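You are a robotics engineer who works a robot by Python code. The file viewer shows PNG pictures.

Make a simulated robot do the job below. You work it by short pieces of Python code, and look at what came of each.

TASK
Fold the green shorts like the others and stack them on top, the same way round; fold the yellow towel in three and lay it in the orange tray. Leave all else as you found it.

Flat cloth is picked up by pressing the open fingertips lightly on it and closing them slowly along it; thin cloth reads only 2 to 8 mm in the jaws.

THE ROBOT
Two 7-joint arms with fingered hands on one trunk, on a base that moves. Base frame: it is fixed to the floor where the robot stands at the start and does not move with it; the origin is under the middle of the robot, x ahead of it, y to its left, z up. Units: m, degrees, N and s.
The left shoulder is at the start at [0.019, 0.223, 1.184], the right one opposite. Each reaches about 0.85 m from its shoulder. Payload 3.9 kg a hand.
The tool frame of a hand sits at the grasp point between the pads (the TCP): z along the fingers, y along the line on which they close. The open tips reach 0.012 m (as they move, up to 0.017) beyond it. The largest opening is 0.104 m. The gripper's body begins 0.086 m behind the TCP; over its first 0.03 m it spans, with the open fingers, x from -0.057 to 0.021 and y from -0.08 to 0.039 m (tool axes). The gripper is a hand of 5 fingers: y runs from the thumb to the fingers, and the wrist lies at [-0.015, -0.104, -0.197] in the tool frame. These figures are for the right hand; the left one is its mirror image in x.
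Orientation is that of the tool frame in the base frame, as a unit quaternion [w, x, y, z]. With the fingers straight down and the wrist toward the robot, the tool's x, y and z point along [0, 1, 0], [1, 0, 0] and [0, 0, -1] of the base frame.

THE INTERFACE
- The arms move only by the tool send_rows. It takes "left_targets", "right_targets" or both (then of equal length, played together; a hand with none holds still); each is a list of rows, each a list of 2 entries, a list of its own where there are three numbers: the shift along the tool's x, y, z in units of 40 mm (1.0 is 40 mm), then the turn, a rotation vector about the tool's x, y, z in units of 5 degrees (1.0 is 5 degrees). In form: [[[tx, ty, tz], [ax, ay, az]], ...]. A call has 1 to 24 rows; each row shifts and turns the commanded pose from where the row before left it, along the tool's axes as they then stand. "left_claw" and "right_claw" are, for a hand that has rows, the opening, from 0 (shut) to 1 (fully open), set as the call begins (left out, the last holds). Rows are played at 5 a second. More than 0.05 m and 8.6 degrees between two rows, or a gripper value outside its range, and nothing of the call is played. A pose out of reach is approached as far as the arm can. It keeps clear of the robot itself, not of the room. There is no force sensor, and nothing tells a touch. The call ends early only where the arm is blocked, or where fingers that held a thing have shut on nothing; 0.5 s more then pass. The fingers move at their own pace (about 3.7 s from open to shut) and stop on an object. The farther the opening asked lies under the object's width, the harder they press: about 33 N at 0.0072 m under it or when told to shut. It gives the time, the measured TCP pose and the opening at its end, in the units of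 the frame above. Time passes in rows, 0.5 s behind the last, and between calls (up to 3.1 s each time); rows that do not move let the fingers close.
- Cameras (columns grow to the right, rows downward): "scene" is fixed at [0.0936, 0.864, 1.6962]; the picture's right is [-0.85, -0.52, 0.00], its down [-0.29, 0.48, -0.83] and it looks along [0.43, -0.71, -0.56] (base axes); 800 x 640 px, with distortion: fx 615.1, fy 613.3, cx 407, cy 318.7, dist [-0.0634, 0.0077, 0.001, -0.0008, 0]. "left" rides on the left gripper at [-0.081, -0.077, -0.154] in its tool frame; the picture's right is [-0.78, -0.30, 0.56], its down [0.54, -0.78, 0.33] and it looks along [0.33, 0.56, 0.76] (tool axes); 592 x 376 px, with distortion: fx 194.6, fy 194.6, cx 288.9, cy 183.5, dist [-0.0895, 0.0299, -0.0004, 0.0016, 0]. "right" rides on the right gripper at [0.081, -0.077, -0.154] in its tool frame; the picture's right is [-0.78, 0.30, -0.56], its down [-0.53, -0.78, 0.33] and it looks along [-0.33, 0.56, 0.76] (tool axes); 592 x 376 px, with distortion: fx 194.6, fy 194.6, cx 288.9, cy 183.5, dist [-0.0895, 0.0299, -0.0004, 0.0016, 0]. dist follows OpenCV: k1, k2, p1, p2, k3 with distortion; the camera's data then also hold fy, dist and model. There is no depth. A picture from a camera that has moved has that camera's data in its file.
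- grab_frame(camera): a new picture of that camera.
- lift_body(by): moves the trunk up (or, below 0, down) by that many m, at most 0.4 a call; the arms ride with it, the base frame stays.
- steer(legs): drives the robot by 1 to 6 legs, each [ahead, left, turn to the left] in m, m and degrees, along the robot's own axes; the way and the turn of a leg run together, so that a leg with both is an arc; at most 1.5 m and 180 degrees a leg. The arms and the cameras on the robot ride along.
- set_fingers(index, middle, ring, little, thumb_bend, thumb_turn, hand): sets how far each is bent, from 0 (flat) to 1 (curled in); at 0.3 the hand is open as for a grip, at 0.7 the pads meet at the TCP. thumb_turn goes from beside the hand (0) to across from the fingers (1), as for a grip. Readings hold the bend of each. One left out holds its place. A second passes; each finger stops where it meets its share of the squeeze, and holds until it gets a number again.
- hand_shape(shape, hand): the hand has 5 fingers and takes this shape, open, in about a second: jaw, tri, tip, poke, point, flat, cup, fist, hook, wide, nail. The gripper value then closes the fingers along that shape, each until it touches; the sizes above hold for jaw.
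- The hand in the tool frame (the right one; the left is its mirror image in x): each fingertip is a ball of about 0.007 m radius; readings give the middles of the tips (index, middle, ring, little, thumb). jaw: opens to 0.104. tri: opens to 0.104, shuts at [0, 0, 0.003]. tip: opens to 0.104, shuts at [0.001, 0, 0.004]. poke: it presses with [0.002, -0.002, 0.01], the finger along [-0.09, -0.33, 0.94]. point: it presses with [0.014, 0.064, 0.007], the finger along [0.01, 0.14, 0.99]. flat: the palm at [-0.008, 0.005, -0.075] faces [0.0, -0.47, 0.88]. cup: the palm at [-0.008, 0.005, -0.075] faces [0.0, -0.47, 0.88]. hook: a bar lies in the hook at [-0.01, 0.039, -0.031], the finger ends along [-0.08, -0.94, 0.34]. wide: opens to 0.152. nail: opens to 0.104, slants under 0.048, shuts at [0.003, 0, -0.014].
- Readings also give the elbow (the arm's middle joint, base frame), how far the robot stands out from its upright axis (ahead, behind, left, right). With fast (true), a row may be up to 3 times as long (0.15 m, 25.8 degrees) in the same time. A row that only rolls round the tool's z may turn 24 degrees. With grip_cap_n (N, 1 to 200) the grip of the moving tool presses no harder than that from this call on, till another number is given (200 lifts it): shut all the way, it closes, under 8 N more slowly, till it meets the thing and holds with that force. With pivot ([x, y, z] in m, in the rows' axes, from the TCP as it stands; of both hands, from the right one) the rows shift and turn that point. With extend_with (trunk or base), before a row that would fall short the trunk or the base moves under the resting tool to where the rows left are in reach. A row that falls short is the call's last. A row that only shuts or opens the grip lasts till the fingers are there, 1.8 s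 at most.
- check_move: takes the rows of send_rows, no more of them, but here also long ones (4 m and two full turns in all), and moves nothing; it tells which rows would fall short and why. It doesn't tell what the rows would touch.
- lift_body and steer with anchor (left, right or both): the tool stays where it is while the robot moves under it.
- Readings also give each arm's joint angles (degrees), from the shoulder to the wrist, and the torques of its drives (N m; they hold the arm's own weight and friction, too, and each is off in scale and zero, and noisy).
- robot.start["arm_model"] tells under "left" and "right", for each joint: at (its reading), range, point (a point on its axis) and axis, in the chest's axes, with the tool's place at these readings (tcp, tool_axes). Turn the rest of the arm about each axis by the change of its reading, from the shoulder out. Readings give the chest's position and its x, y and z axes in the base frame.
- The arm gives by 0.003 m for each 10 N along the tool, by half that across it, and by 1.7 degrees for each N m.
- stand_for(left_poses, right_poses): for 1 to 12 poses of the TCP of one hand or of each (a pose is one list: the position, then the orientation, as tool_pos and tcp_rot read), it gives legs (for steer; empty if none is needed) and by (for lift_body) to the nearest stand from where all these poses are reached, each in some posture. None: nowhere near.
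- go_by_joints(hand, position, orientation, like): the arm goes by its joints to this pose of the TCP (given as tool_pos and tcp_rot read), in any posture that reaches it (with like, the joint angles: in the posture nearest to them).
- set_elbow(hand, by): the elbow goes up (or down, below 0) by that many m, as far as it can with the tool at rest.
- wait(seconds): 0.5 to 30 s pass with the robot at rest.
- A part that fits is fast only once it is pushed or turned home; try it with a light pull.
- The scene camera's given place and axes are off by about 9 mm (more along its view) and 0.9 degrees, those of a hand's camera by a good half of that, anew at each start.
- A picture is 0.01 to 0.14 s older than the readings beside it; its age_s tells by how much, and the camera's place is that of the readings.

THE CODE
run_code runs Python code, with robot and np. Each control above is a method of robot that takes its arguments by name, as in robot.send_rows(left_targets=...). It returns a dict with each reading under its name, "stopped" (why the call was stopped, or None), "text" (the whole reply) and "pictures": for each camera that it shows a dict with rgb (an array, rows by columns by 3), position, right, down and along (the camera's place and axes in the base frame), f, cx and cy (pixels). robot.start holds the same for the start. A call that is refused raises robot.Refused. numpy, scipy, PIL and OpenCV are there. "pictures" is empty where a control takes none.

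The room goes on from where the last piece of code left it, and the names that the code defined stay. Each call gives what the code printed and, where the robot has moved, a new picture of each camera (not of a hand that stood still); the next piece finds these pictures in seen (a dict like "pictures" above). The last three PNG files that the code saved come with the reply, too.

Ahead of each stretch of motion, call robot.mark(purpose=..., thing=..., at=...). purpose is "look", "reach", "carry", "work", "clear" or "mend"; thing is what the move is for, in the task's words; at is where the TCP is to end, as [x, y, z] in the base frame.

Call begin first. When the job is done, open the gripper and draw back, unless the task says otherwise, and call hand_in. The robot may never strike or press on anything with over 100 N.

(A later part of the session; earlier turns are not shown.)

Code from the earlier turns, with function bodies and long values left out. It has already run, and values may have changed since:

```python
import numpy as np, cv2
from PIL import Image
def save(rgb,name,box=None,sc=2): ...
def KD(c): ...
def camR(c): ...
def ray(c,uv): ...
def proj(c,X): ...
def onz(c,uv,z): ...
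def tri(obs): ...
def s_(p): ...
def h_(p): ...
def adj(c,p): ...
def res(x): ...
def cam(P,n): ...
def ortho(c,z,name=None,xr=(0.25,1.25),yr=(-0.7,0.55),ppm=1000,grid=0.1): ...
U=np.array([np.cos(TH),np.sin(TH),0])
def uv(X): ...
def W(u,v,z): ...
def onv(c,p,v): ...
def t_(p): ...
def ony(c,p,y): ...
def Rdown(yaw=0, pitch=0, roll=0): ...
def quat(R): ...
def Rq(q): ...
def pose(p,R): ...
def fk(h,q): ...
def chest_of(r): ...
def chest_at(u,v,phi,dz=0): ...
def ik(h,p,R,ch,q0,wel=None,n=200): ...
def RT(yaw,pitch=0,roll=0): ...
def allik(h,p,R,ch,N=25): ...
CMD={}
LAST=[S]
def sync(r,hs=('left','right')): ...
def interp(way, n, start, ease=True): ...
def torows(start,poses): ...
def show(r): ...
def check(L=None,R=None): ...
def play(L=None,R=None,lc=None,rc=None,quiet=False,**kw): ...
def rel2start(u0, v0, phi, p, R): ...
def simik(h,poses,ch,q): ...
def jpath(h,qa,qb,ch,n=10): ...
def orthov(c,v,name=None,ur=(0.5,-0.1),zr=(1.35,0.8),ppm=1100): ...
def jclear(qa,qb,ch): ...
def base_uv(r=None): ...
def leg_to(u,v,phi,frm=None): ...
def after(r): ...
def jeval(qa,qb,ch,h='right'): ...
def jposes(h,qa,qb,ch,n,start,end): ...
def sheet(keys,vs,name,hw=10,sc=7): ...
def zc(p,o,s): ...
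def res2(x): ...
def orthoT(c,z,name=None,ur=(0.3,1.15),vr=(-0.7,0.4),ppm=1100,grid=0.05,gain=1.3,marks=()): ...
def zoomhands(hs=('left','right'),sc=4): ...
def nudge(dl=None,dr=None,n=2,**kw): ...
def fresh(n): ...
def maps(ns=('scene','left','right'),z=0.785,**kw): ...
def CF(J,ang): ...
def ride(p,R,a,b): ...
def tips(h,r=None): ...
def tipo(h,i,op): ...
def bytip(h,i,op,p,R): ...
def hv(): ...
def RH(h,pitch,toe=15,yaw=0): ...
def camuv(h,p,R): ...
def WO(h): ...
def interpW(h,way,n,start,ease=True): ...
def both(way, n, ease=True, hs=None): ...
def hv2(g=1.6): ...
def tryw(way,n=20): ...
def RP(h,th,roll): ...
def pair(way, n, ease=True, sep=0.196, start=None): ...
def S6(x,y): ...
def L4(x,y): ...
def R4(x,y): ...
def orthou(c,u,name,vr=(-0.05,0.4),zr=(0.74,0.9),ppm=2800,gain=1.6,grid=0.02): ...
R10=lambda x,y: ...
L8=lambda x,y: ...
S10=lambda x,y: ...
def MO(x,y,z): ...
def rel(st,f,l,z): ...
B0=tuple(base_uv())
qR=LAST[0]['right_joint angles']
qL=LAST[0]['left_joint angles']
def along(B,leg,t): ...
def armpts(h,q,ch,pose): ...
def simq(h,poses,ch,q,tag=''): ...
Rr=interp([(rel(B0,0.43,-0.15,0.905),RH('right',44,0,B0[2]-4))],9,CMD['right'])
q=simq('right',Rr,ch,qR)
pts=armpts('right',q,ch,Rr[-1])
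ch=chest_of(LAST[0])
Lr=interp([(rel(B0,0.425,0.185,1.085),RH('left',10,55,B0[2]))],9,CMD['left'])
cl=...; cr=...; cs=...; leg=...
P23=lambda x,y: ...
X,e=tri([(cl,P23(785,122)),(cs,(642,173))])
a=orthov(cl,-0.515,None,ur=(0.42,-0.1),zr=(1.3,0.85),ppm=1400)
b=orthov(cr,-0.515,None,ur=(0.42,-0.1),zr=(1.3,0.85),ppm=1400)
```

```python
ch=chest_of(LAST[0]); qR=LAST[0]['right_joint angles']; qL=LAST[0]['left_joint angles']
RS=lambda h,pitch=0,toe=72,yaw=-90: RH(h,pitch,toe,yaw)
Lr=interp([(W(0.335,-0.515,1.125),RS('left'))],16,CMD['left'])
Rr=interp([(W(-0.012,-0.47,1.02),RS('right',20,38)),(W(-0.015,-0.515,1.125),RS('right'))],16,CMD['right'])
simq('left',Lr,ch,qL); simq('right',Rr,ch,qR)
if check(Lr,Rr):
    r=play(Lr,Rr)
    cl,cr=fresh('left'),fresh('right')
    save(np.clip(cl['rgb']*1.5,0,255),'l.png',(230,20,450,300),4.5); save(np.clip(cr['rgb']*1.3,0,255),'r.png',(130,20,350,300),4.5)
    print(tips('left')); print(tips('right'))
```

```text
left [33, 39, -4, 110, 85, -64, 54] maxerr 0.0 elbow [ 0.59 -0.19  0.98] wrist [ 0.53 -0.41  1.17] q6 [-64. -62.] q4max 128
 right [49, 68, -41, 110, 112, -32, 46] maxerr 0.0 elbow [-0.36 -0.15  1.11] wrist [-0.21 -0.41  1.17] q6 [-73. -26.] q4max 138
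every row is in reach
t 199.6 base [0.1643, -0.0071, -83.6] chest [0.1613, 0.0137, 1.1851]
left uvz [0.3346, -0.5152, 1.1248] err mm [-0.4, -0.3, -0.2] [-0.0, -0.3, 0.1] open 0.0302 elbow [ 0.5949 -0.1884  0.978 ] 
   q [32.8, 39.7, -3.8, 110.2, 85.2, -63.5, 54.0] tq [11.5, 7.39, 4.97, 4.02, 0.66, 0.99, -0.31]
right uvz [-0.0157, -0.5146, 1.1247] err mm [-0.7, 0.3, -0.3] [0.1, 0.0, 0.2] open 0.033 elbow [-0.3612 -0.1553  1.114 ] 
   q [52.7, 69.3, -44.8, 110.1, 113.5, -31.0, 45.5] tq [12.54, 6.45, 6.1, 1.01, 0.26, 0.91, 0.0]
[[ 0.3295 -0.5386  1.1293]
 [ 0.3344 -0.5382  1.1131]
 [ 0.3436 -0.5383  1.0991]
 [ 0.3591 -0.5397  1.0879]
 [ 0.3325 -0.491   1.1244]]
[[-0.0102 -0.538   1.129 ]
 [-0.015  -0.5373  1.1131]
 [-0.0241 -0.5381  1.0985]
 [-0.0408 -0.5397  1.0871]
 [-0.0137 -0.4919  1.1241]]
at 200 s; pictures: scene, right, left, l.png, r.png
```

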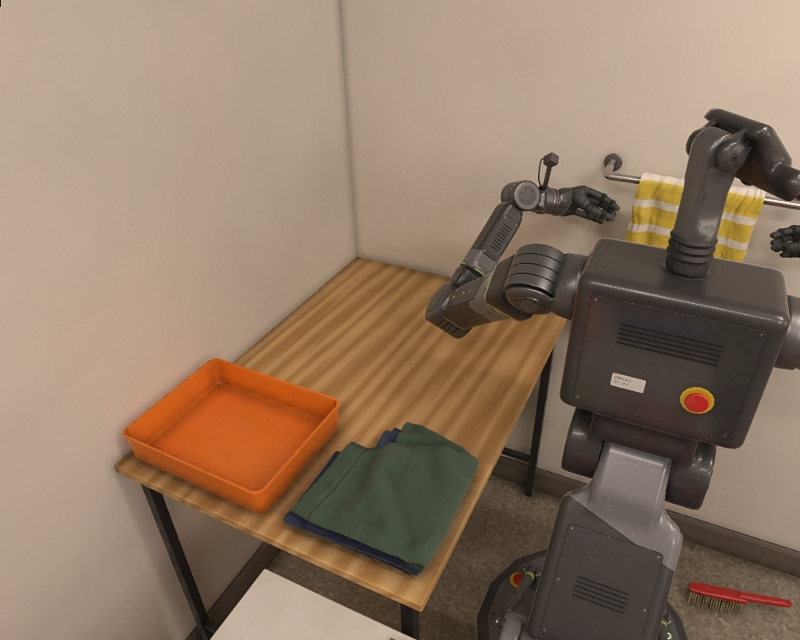

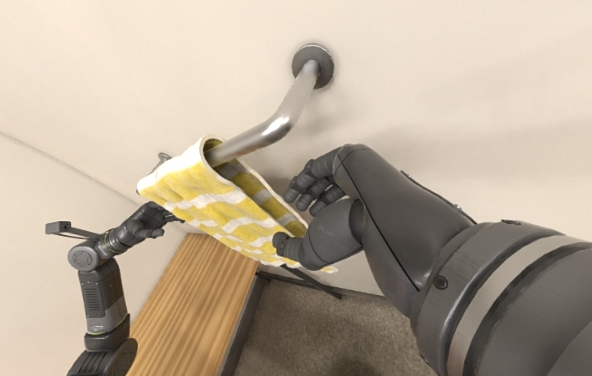

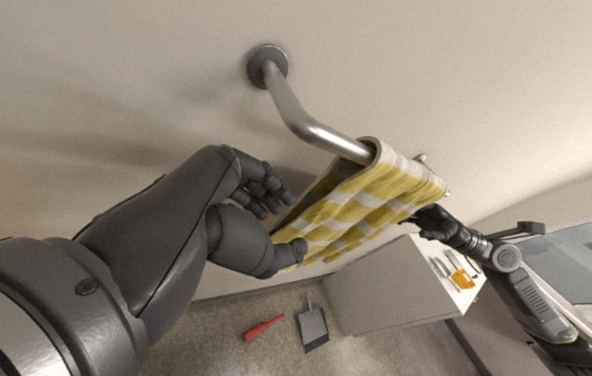

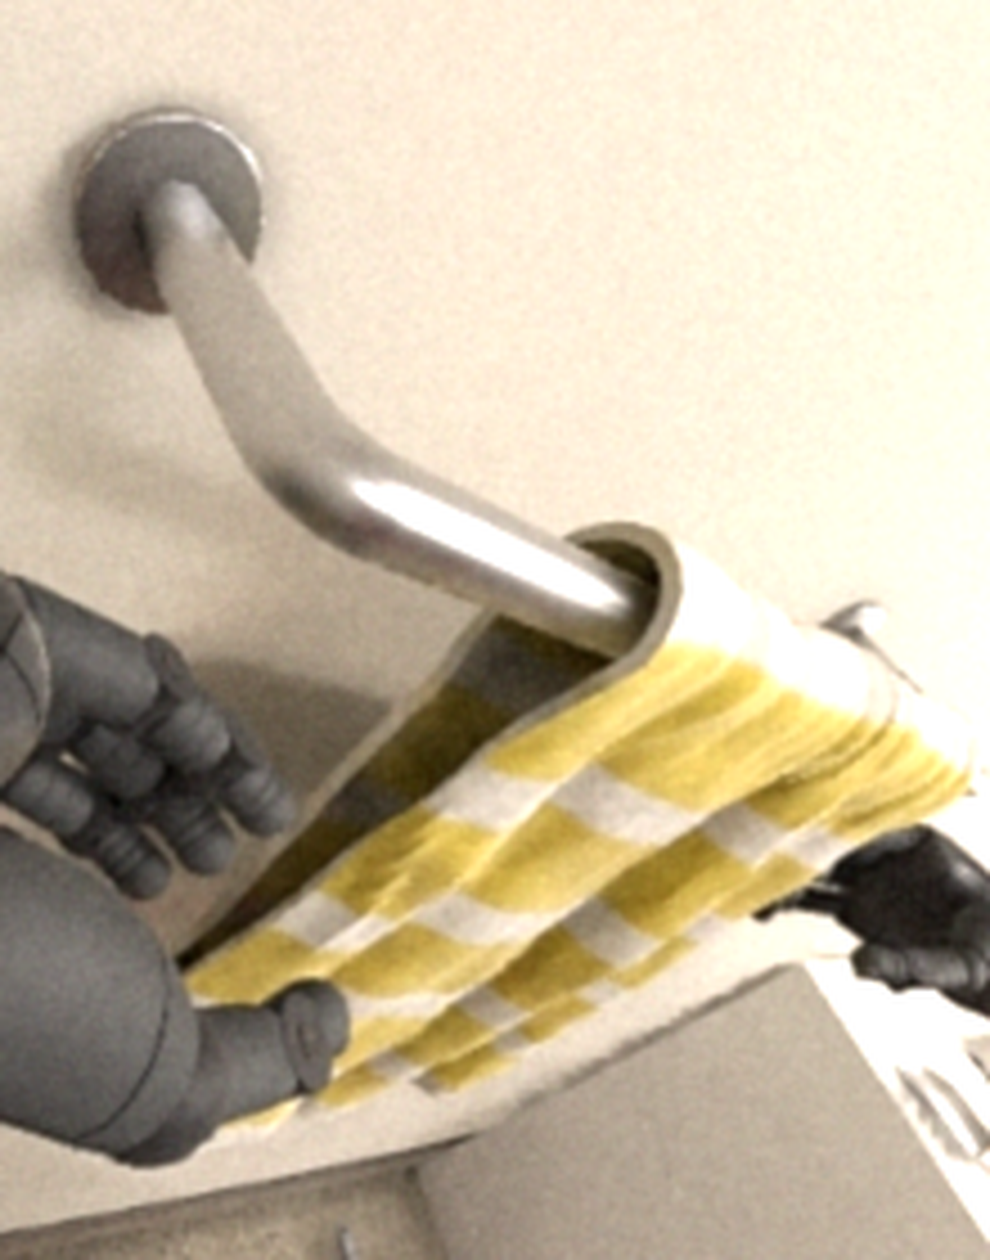

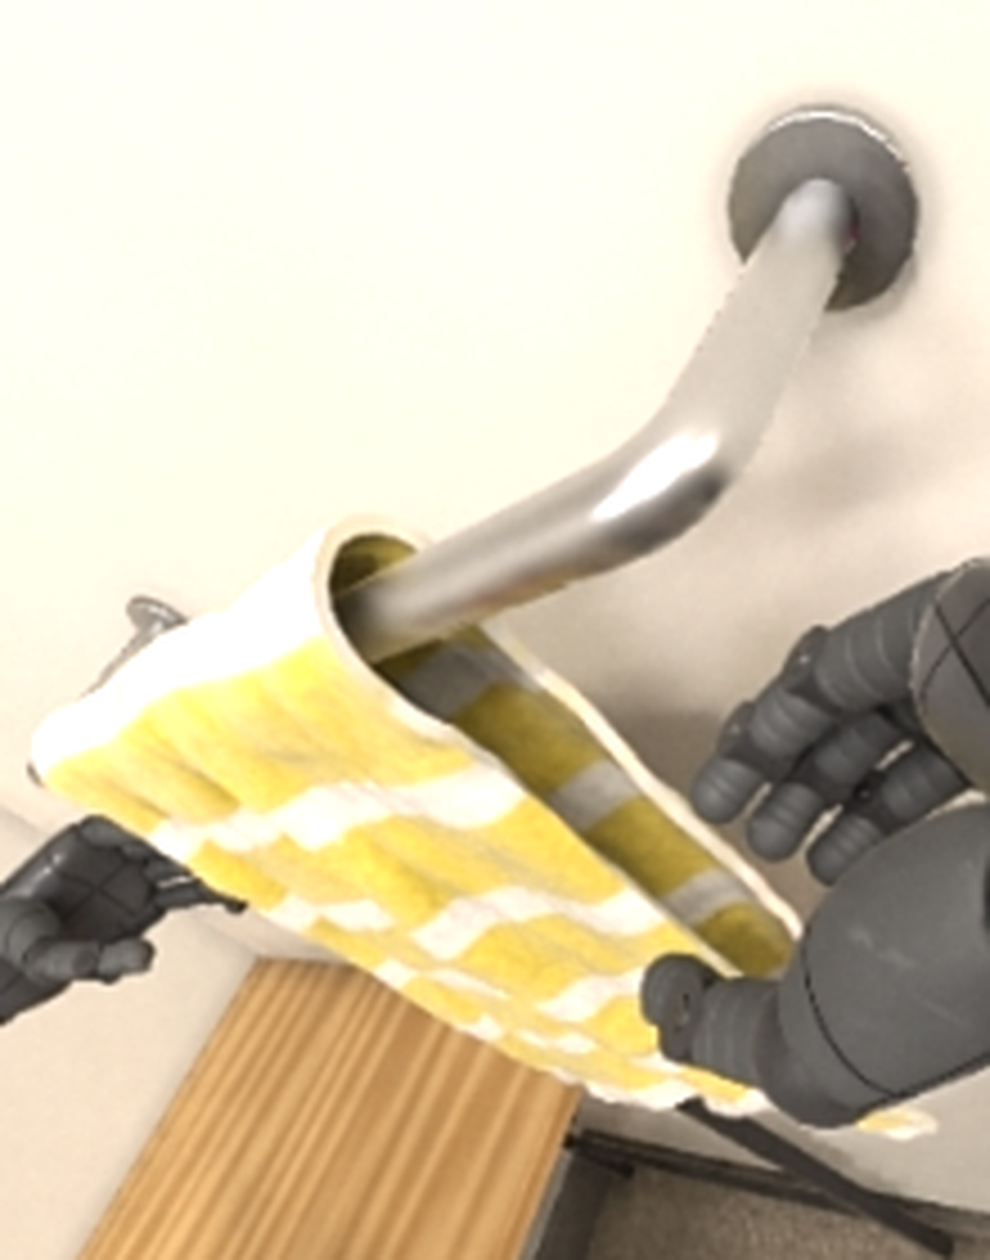

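```python
LL=lambda x,y:(230+x/4.5,20+y/4.5); RR=lambda x,y:(130+x/4.5,20+y/4.5)
def onu(c,px,u):
    o,d=ray(c,px); return o+d*(u-o@U)/(d@U)
print(uv(cl['position']),uv(cr['position']))
print('LEFT front'); 
for p,z in (((480,762),1.167),((425,803),1.149),((318,890),1.107),((268,925),1.089),((190,990),1.046)): print(z,np.round(uv(onz(cl,LL(*p),z)),4),np.round(uv(onu(cl,LL(*p),0.291)),4))
print('LEFT back')
for p in ((440,680),(355,778),(318,818),(200,935)): print(np.round(uv(onu(cl,LL(*p),0.291)),4))
print('RIGHT front')
for p,z in (((490,757),1.167),((530,795),1.149),((638,890),1.107),((672,922),1.089)): print(z,np.round(uv(onz(cr,RR(*p),z)),4),np.round(uv(onu(cr,RR(*p),0.033)),4))
print('RIGHT back')
for p in ((530,668),(615,755),(645,788),(725,865),(752,893)): print(np.round(uv(onu(cr,RR(*p),0.033)),4))
cs=fresh('scene')
X,e=tri([(cl,LL(622,523)),(cs,(642.5,173.5))]); print('top left',uv(X),e)
X,e=tri([(cl,LL(178,205)),(cs,(612,162)),(cr,RR(152,612))]); print('left rose',uv(X),e)
X,e=tri([(cr,RR(820,205)),(cl,LL(855,617))]); print('right rose',uv(X),e)
X,e=tri([(cr,RR(365,515)),(cs,(764,192))]); print('top right',uv(X),e)
save(cs['rgb'],'s.png',(600,150,800,290),7)
orthov(cs,-0.533,'t.png',ur=(0.40,-0.08),zr=(1.26,1.02),ppm=2800)
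```

```text
[ 0.4518 -0.4425  1.2486] [-0.1384 -0.4382  1.2507]
LEFT front
1.167 [ 0.302  -0.5254  1.167 ] [ 0.291  -0.5315  1.161 ]
1.149 [ 0.3004 -0.5275  1.149 ] [ 0.291  -0.5327  1.1428]
1.107 [ 0.2983 -0.5297  1.107 ] [ 0.291  -0.5338  1.1003]
1.089 [ 0.3018 -0.5294  1.089 ] [ 0.291  -0.5357  1.0775]
1.046 [ 0.2999 -0.5311  1.046 ] [ 0.291  -0.5363  1.0342]
LEFT back
[ 0.291  -0.5555  1.1621]
[ 0.291  -0.5518  1.1267]
[ 0.291  -0.5506  1.1097]
[ 0.291  -0.5489  1.0467]
RIGHT front
1.167 [ 0.0262 -0.5279  1.167 ] [ 0.033  -0.5316  1.1636]
1.149 [ 0.0331 -0.5307  1.149 ] [ 0.033  -0.5307  1.1491]
1.107 [ 0.0311 -0.5283  1.107 ] [ 0.033  -0.5293  1.1054]
1.089 [ 0.0334 -0.5285  1.089 ] [ 0.033  -0.5283  1.0894]
RIGHT back
[ 0.033  -0.5583  1.1657]
[ 0.033  -0.5568  1.1308]
[ 0.033  -0.5555  1.1168]
[ 0.033  -0.5548  1.0766]
[ 0.033  -0.5539  1.061 ]
top left [ 0.288  -0.5531  1.2138] [0.0023, 0.0023]
left rose [ 0.3674 -0.6444  1.2049] [0.0018, 0.0075, 0.0088]
right rose [-0.0553 -0.6413  1.2069] [0.0027, 0.0027]
top right [ 0.0351 -0.5572  1.2144] [0.0049, 0.0049]
at 200 s; pictures: s.png, t.png
```

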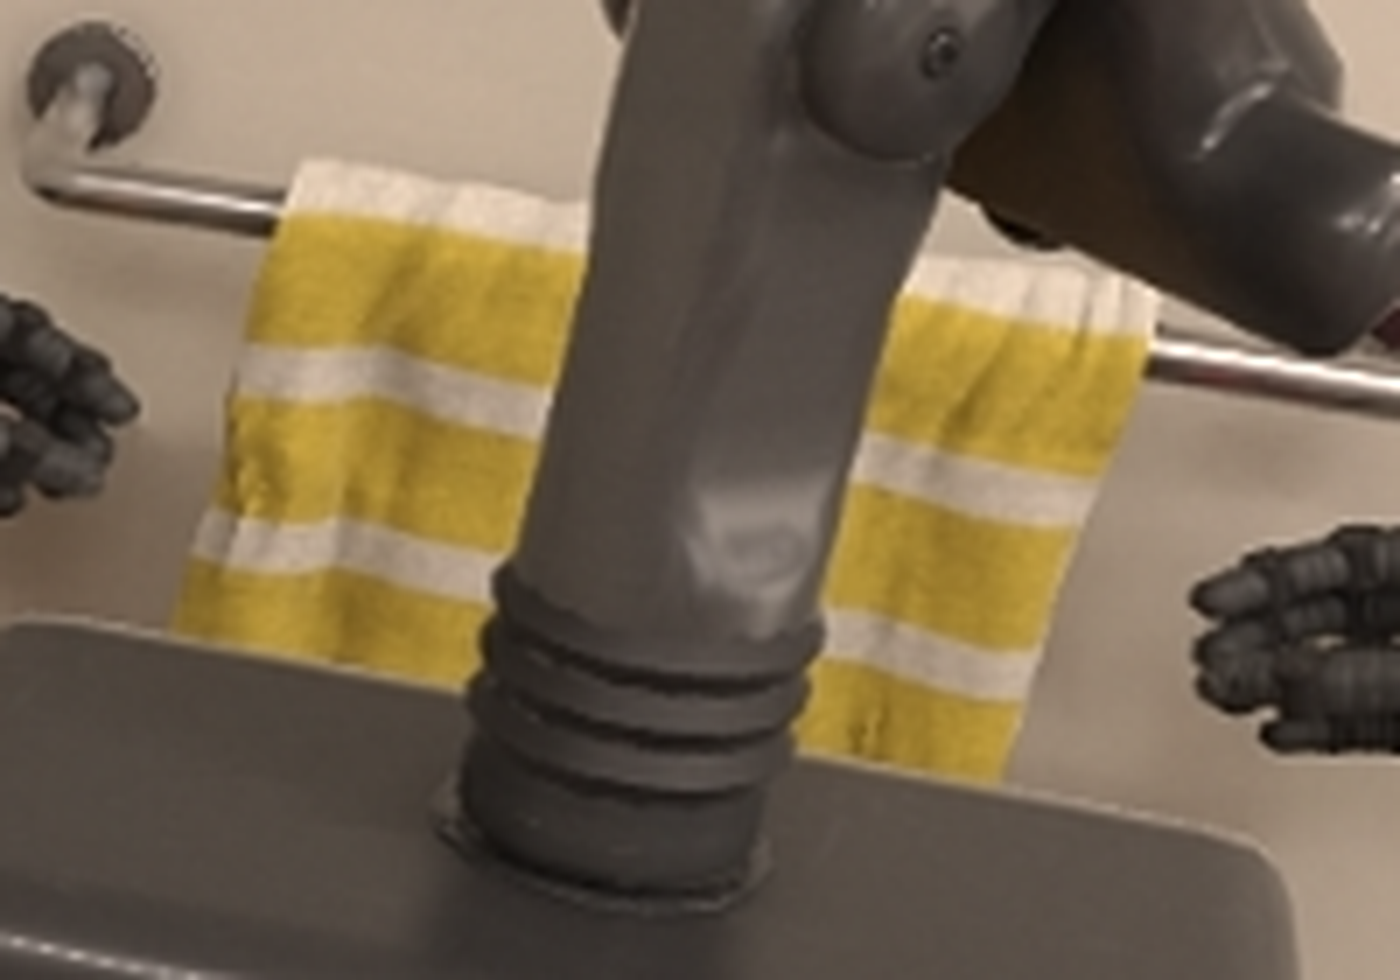

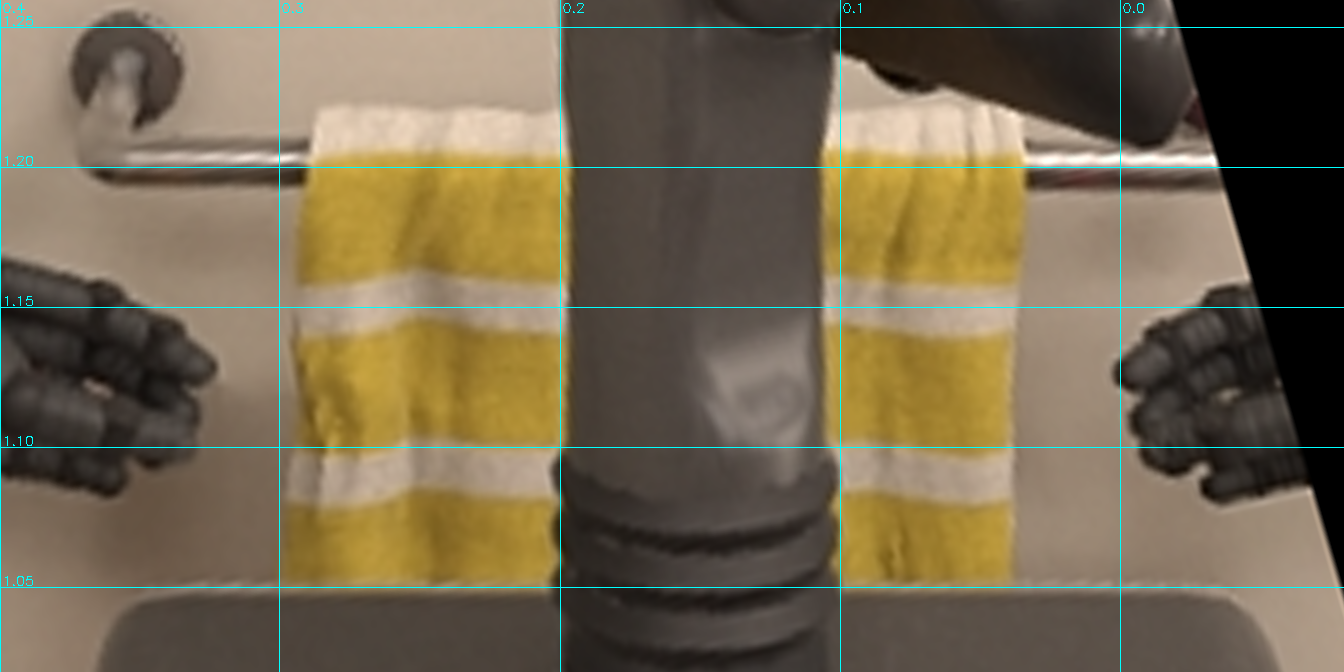

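```python
Lr=interp([(W(0.312,-0.518,1.13),RS('left')),(W(0.289,-0.518,1.125),RS('left')),(W(0.280,-0.517,1.105),RS('left')),(W(0.277,-0.516,1.078),RS('left'))],10,CMD['left'])
Rr=interp([(W(0.012,-0.5195,1.128),RS('right')),(W(0.040,-0.5195,1.12),RS('right')),(W(0.050,-0.518,1.10),RS('right')),(W(0.053,-0.516,1.078),RS('right'))],10,CMD['right'])
robot.mark(purpose='reach',thing='yellow towel',at=[float(x) for x in (Lr[-1][0]+Rr[-1][0])/2])
r=play(Lr,Rr)
cs,cl,cr=fresh('scene'),fresh('left'),fresh('right')
save(np.clip(cl['rgb']*1.5,0,255),'l.png',(220,40,450,300),4.5); save(np.clip(cr['rgb']*1.1,0,255),'r.png',(130,40,360,300),4.5)
orthov(cs,-0.533,'t.png',ur=(0.40,-0.08),zr=(1.26,1.02),ppm=2800)
print(tips('left')); print(tips('right'))
```

```text
t 202.1 base [0.1643, -0.0071, -83.6] chest [0.1613, 0.0134, 1.1851]
left uvz [0.2772, -0.5164, 1.0776] err mm [0.2, -0.4, -0.4] [0.1, -0.3, 0.2] open 0.0302 elbow [ 0.5683 -0.1835  0.951 ] 
   q [29.2, 34.3, -10.8, 112.8, 75.6, -57.1, 55.8] tq [11.54, 5.33, 4.76, 4.45, 0.64, 0.93, -0.26]
right uvz [0.0519, -0.5157, 1.0776] err mm [-1.1, 0.2, -0.4] [0.1, 0.0, 0.2] open 0.033 elbow [-0.3406 -0.1868  1.089 ] 
   q [53.8, 61.8, -54.1, 113.5, 90.7, -23.0, 62.8] tq [12.52, 5.85, 6.19, 2.44, 0.19, 1.29, -0.1]
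[[ 0.2721 -0.5399  1.0821]
 [ 0.2771 -0.5394  1.0658]
 [ 0.2863 -0.5395  1.0519]
 [ 0.3018 -0.5408  1.0407]
 [ 0.275  -0.4922  1.0772]]
[[ 0.0574 -0.5391  1.0819]
 [ 0.0525 -0.5384  1.066 ]
 [ 0.0435 -0.5392  1.0514]
 [ 0.0268 -0.5408  1.04  ]
 [ 0.0539 -0.493   1.077 ]]
at 204 s; pictures: scene, right, left, l.png, r.png, t.png
```

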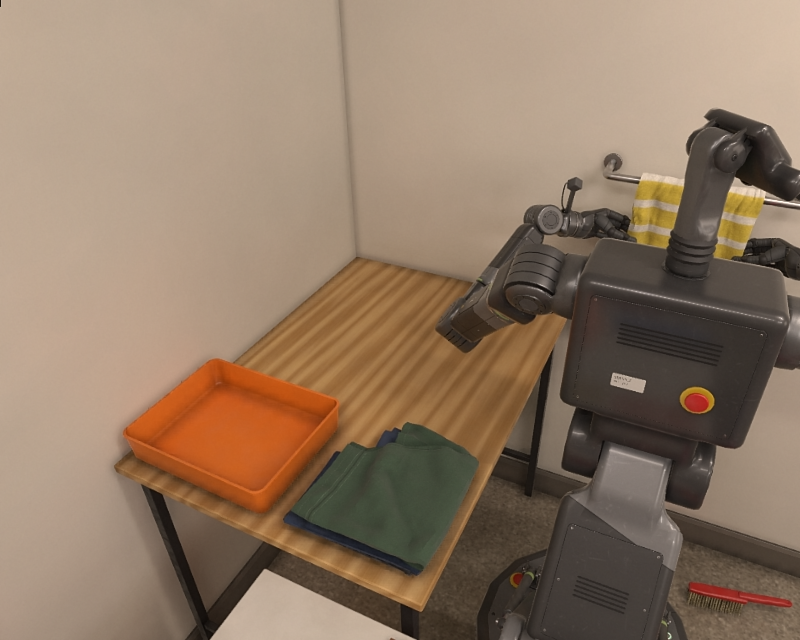

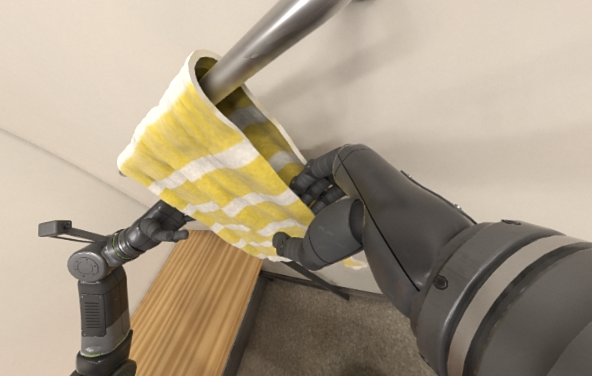

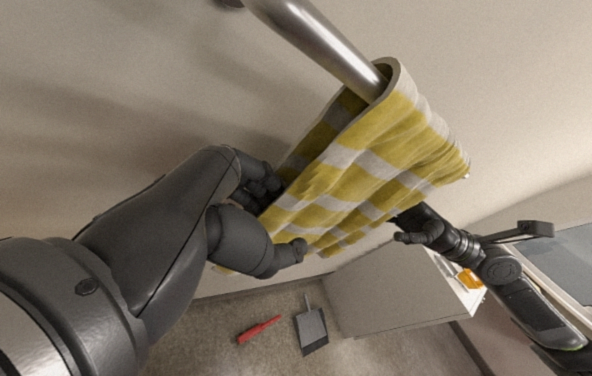

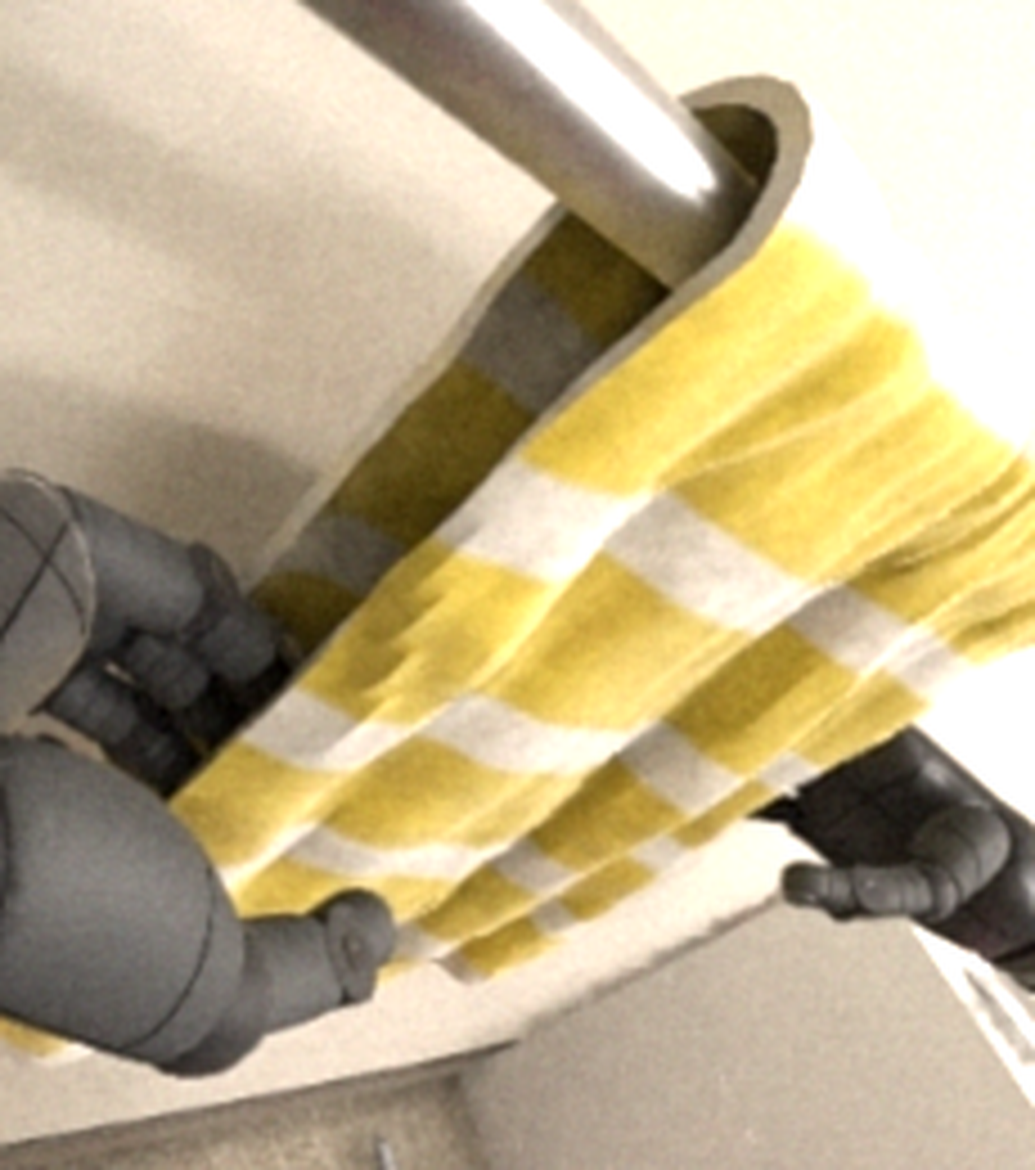

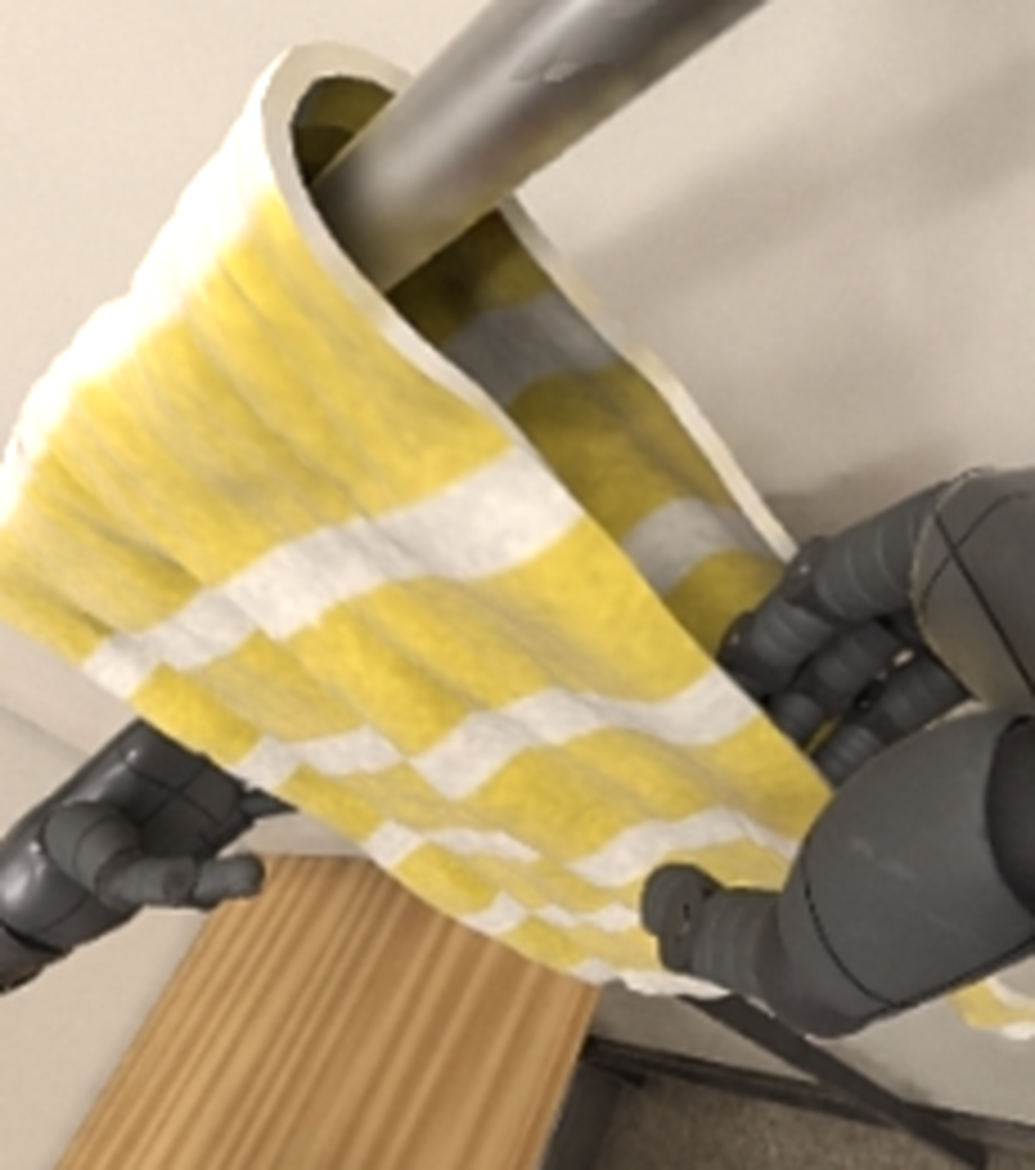

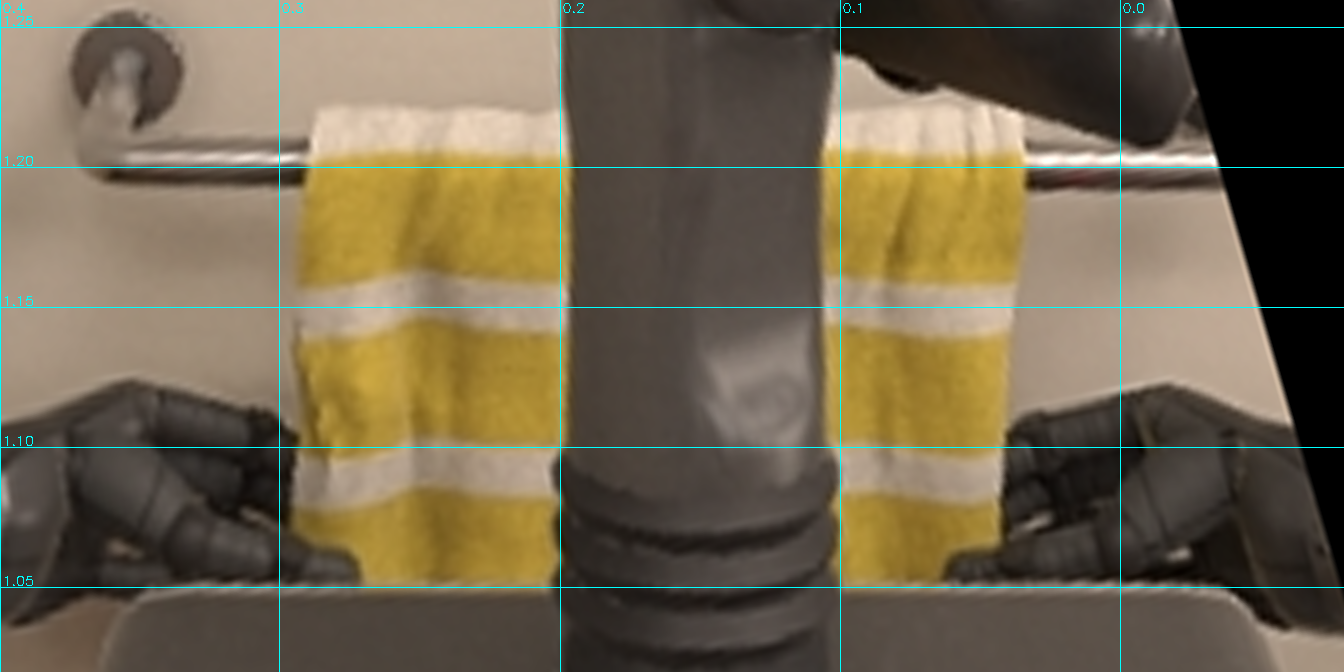

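```python
Lr=interp([(W(0.273,-0.521,1.078),RS('left'))],3,CMD['left'],False); Rr=interp([(W(0.060,-0.521,1.078),RS('right'))],3,CMD['right'],False)
r=play(Lr+[Lr[-1]]*5,Rr+[Rr[-1]]*5,0.0,0.0)
cs,cl,cr=fresh('scene'),fresh('left'),fresh('right')
save(np.clip(cl['rgb']*1.5,0,255),'l.png',(220,40,450,300),4); save(np.clip(cr['rgb']*1.1,0,255),'r.png',(130,40,360,300),4)
orthov(cs,-0.521,'t.png',ur=(0.40,-0.08),zr=(1.26,1.02),ppm=2800)
print(tips('left')); print(tips('right'))
```

```text
t 205.7 base [0.1643, -0.0071, -83.6] chest [0.1613, 0.0134, 1.1849]
left uvz [0.2731, -0.5212, 1.0776] err mm [0.1, -0.2, -0.4] [0.1, -0.3, 0.2] open 0.0 elbow [ 0.5648 -0.1881  0.951 ] 
   q [30.1, 33.7, -11.6, 112.0, 75.0, -57.1, 55.9] tq [11.12, 5.32, 4.53, 4.58, 0.62, 0.98, -0.3]
right uvz [0.0593, -0.5214, 1.0776] err mm [-0.6, -0.4, -0.4] [0.1, 0.0, 0.2] open 0.0 elbow [-0.3365 -0.1953  1.091 ] 
   q [56.1, 60.6, -56.5, 112.6, 88.9, -22.6, 64.8] tq [13.48, 4.61, 5.93, 1.84, 0.13, 1.11, -0.07]
[[ 0.2669 -0.5258  1.0837]
 [ 0.2712 -0.525   1.0706]
 [ 0.281  -0.5201  1.0515]
 [ 0.2987 -0.5218  1.0409]
 [ 0.2697 -0.5125  1.0778]]
[[ 0.0664 -0.5271  1.0829]
 [ 0.0606 -0.5235  1.0639]
 [ 0.0511 -0.5204  1.0508]
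 [ 0.0345 -0.5232  1.0402]
 [ 0.0638 -0.5118  1.0766]]
at 208 s; pictures: scene, right, left, l.png, r.png, t.png
```

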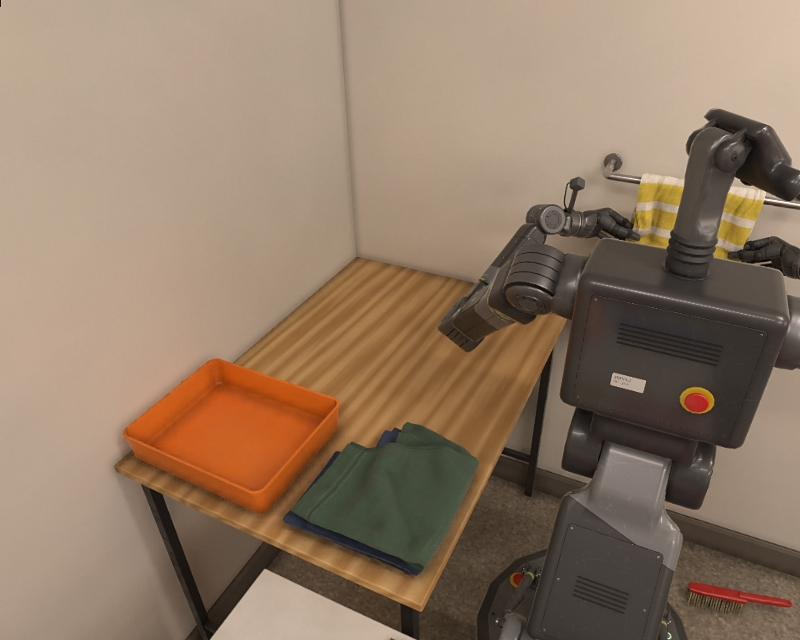

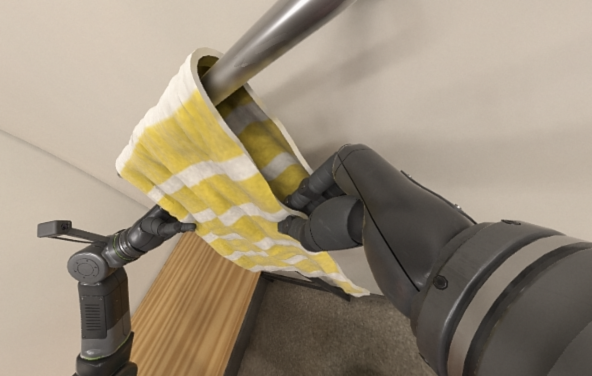

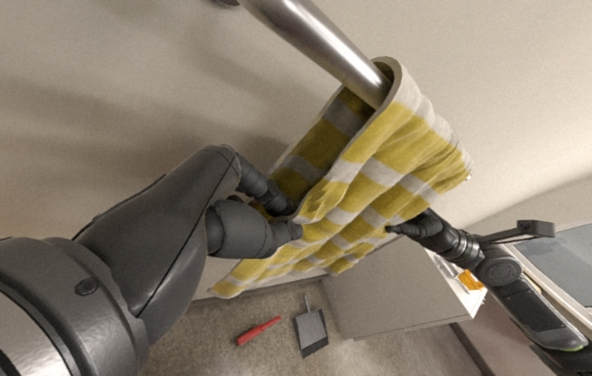

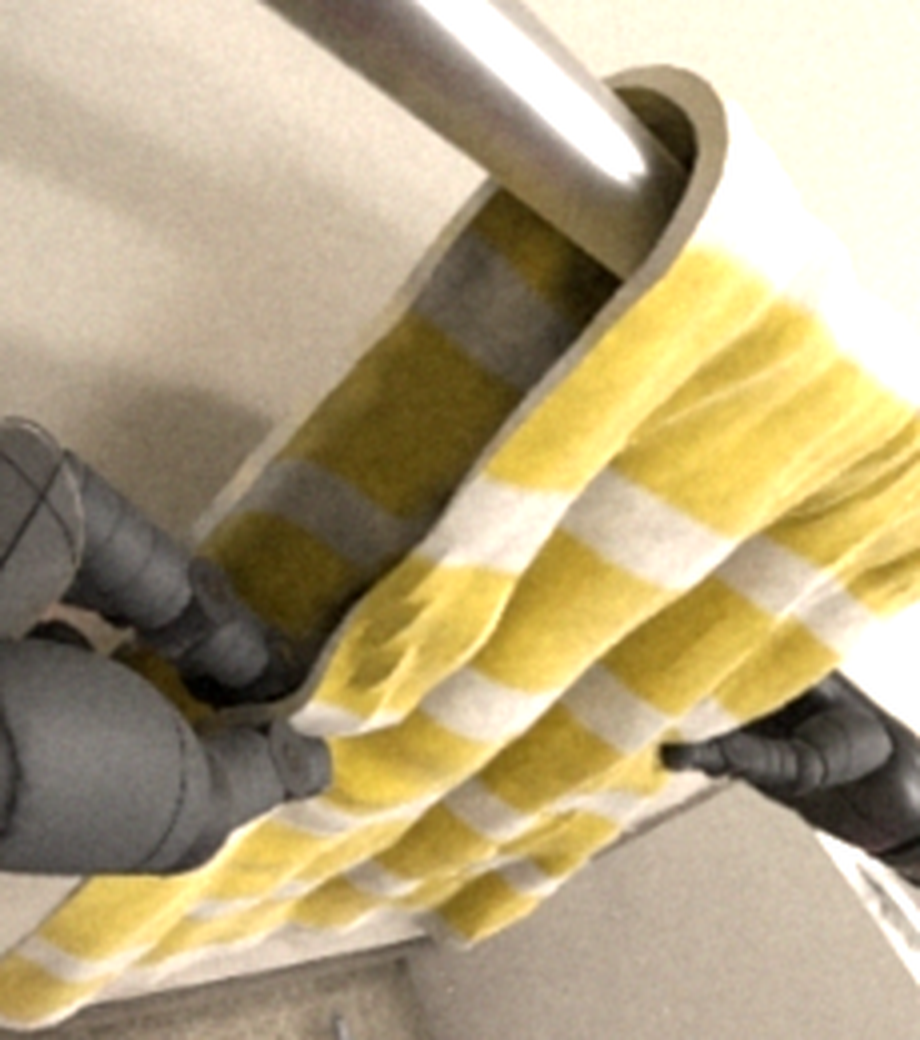

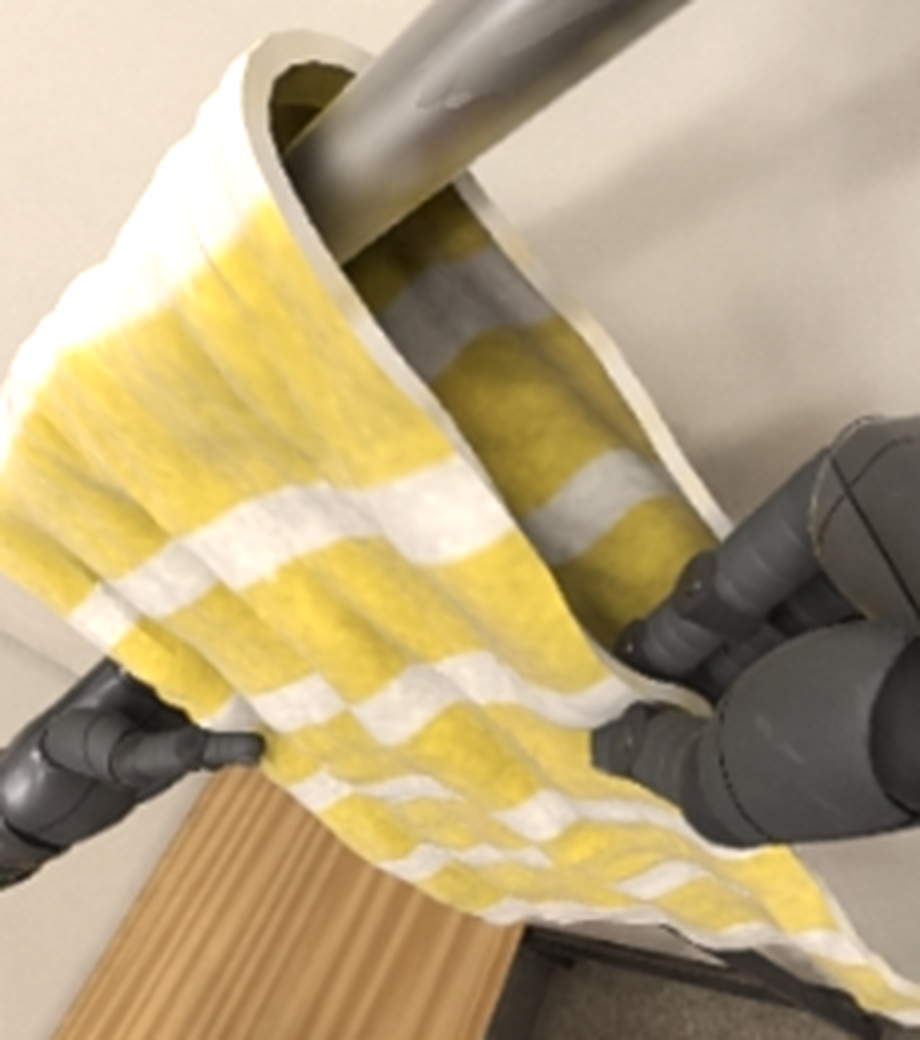

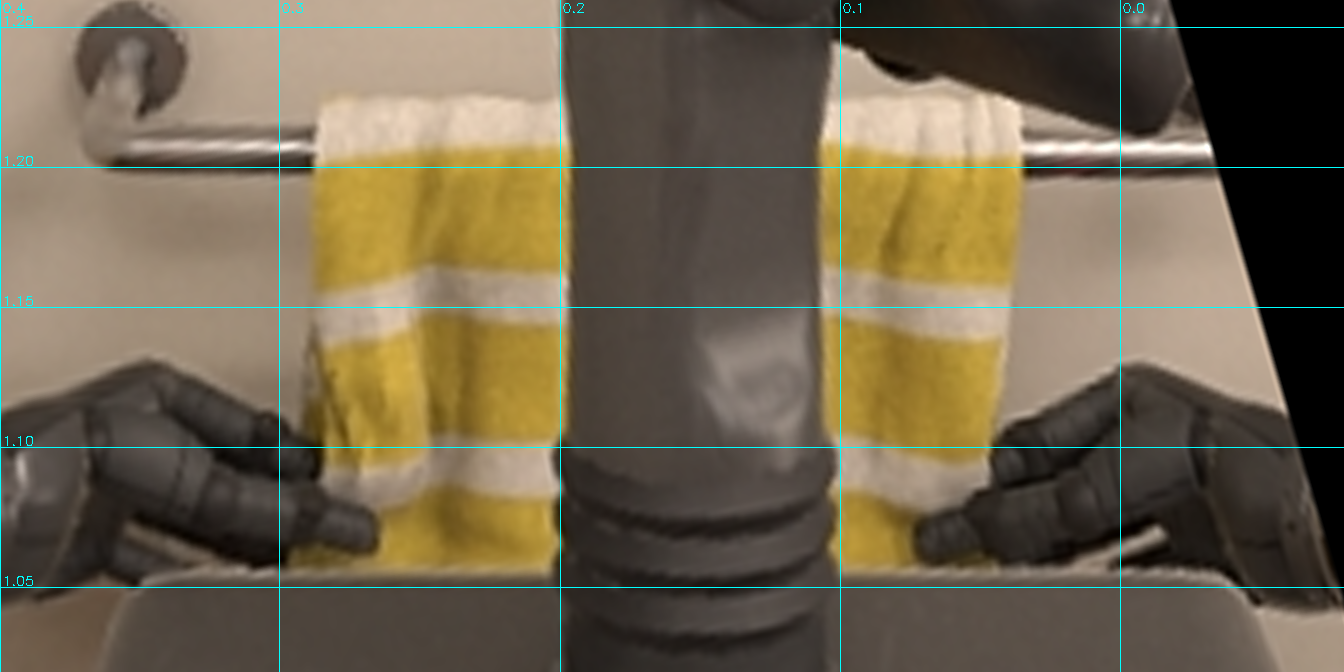

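```python
def duo(way,n,ease=True,start=None):
    # way: (u mid, v mid, z, heading, half spacing, pitch, toe)
    s0=start or (CMD['left'],CMD['right']); out=[]
    for h,s,st in (('left',1,s0[0]),('right',-1,s0[1])):
        out.append(interp([(rel((w[0],w[1],w[3]),0,s*w[4],w[2]),RH(h,w[5],w[6],w[3])) for w in way],n,st,ease))
    return out
ch=chest_of(LAST[0]); qR=LAST[0]['right_joint angles']; qL=LAST[0]['left_joint angles']
La,Ra=duo([(0.1665,-0.47,1.09,-90,0.112,0,72),(0.1665,-0.43,1.14,-90,0.116,3,72),(0.1665,-0.42,1.22,-90,0.117,6,72),(0.1665,-0.425,1.36,-90,0.117,10,72)],14)
Lb,Rb=duo([(0.1665,-0.415,1.47,-90,0.119,12,72),(0.1665,-0.39,1.555,-90,0.119,12,72)],10,start=(La[-1],Ra[-1]))
q=simq('left',La,ch,qL); simq('left',Lb,ch,q); q=simq('right',Ra,ch,qR); simq('right',Rb,ch,q)
if check(La+Lb,Ra+Rb):
    robot.mark(purpose='carry',thing='yellow towel',at=[float(x) for x in W(0.1665,-0.39,1.555)])
    r=play(La,Ra)
    cs,cl,cr=fresh('scene'),fresh('left'),fresh('right')
    save(np.clip(cl['rgb']*1.4,0,255),'l.png',(220,100,592,376),3.5); save(np.clip(cr['rgb']*1.1,0,255),'r.png',(0,100,372,376),3.5)
    save(cs['rgb'],'s.png',(520,20,800,260),4.5)
```

```text
left [71, 40, -10, 120, 82, -76, 86] maxerr 0.0 elbow [ 0.6  -0.28  1.11] wrist [ 0.48 -0.31  1.39] q6 [-76. -57.] q4max 133
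 left [109, 31, -19, 91, 85, -89, 87] maxerr 0.0 elbow [ 0.55 -0.31  1.29] wrist [ 0.48 -0.28  1.58] q6 [-89. -77.] q4max 118
 right [87, 63, -39, 121, 94, -50, 88] maxerr 0.0 elbow [-0.34 -0.21  1.19] wrist [-0.14 -0.31  1.39] q6 [-50. -20.] q4max 133
 right [119, 45, -40, 92, 99, -73, 87] maxerr 0.0 elbow [-0.28 -0.26  1.31] wrist [-0.14 -0.28  1.58] q6 [-73. -52.] q4max 119
every row is in reach
t 210.9 base [0.1643, -0.0071, -83.6] chest [0.1615, 0.0133, 1.1849]
left uvz [0.2825, -0.4264, 1.3602] err mm [-0.8, -1.5, 0.2] [0.1, -0.0, -0.1] open 0.0 elbow [ 0.5997 -0.2815  1.115 ] 
   q [71.2, 41.1, -10.6, 119.5, 83.1, -75.7, 85.5] tq [11.61, 2.08, 4.19, -0.36, -0.12, 1.23, -0.29]
right uvz [0.0493, -0.4248, 1.3603] err mm [-0.2, 0.2, 0.3] [0.3, -0.1, 0.2] open 0.0 elbow [-0.3433 -0.2116  1.186 ] 
   q [86.9, 62.0, -38.5, 120.5, 94.2, -51.3, 88.0] tq [11.75, 0.57, 5.07, -2.15, -0.2, 1.26, 0.01]
at 212 s; pictures: scene, right, left, l.png, r.png, s.png
```

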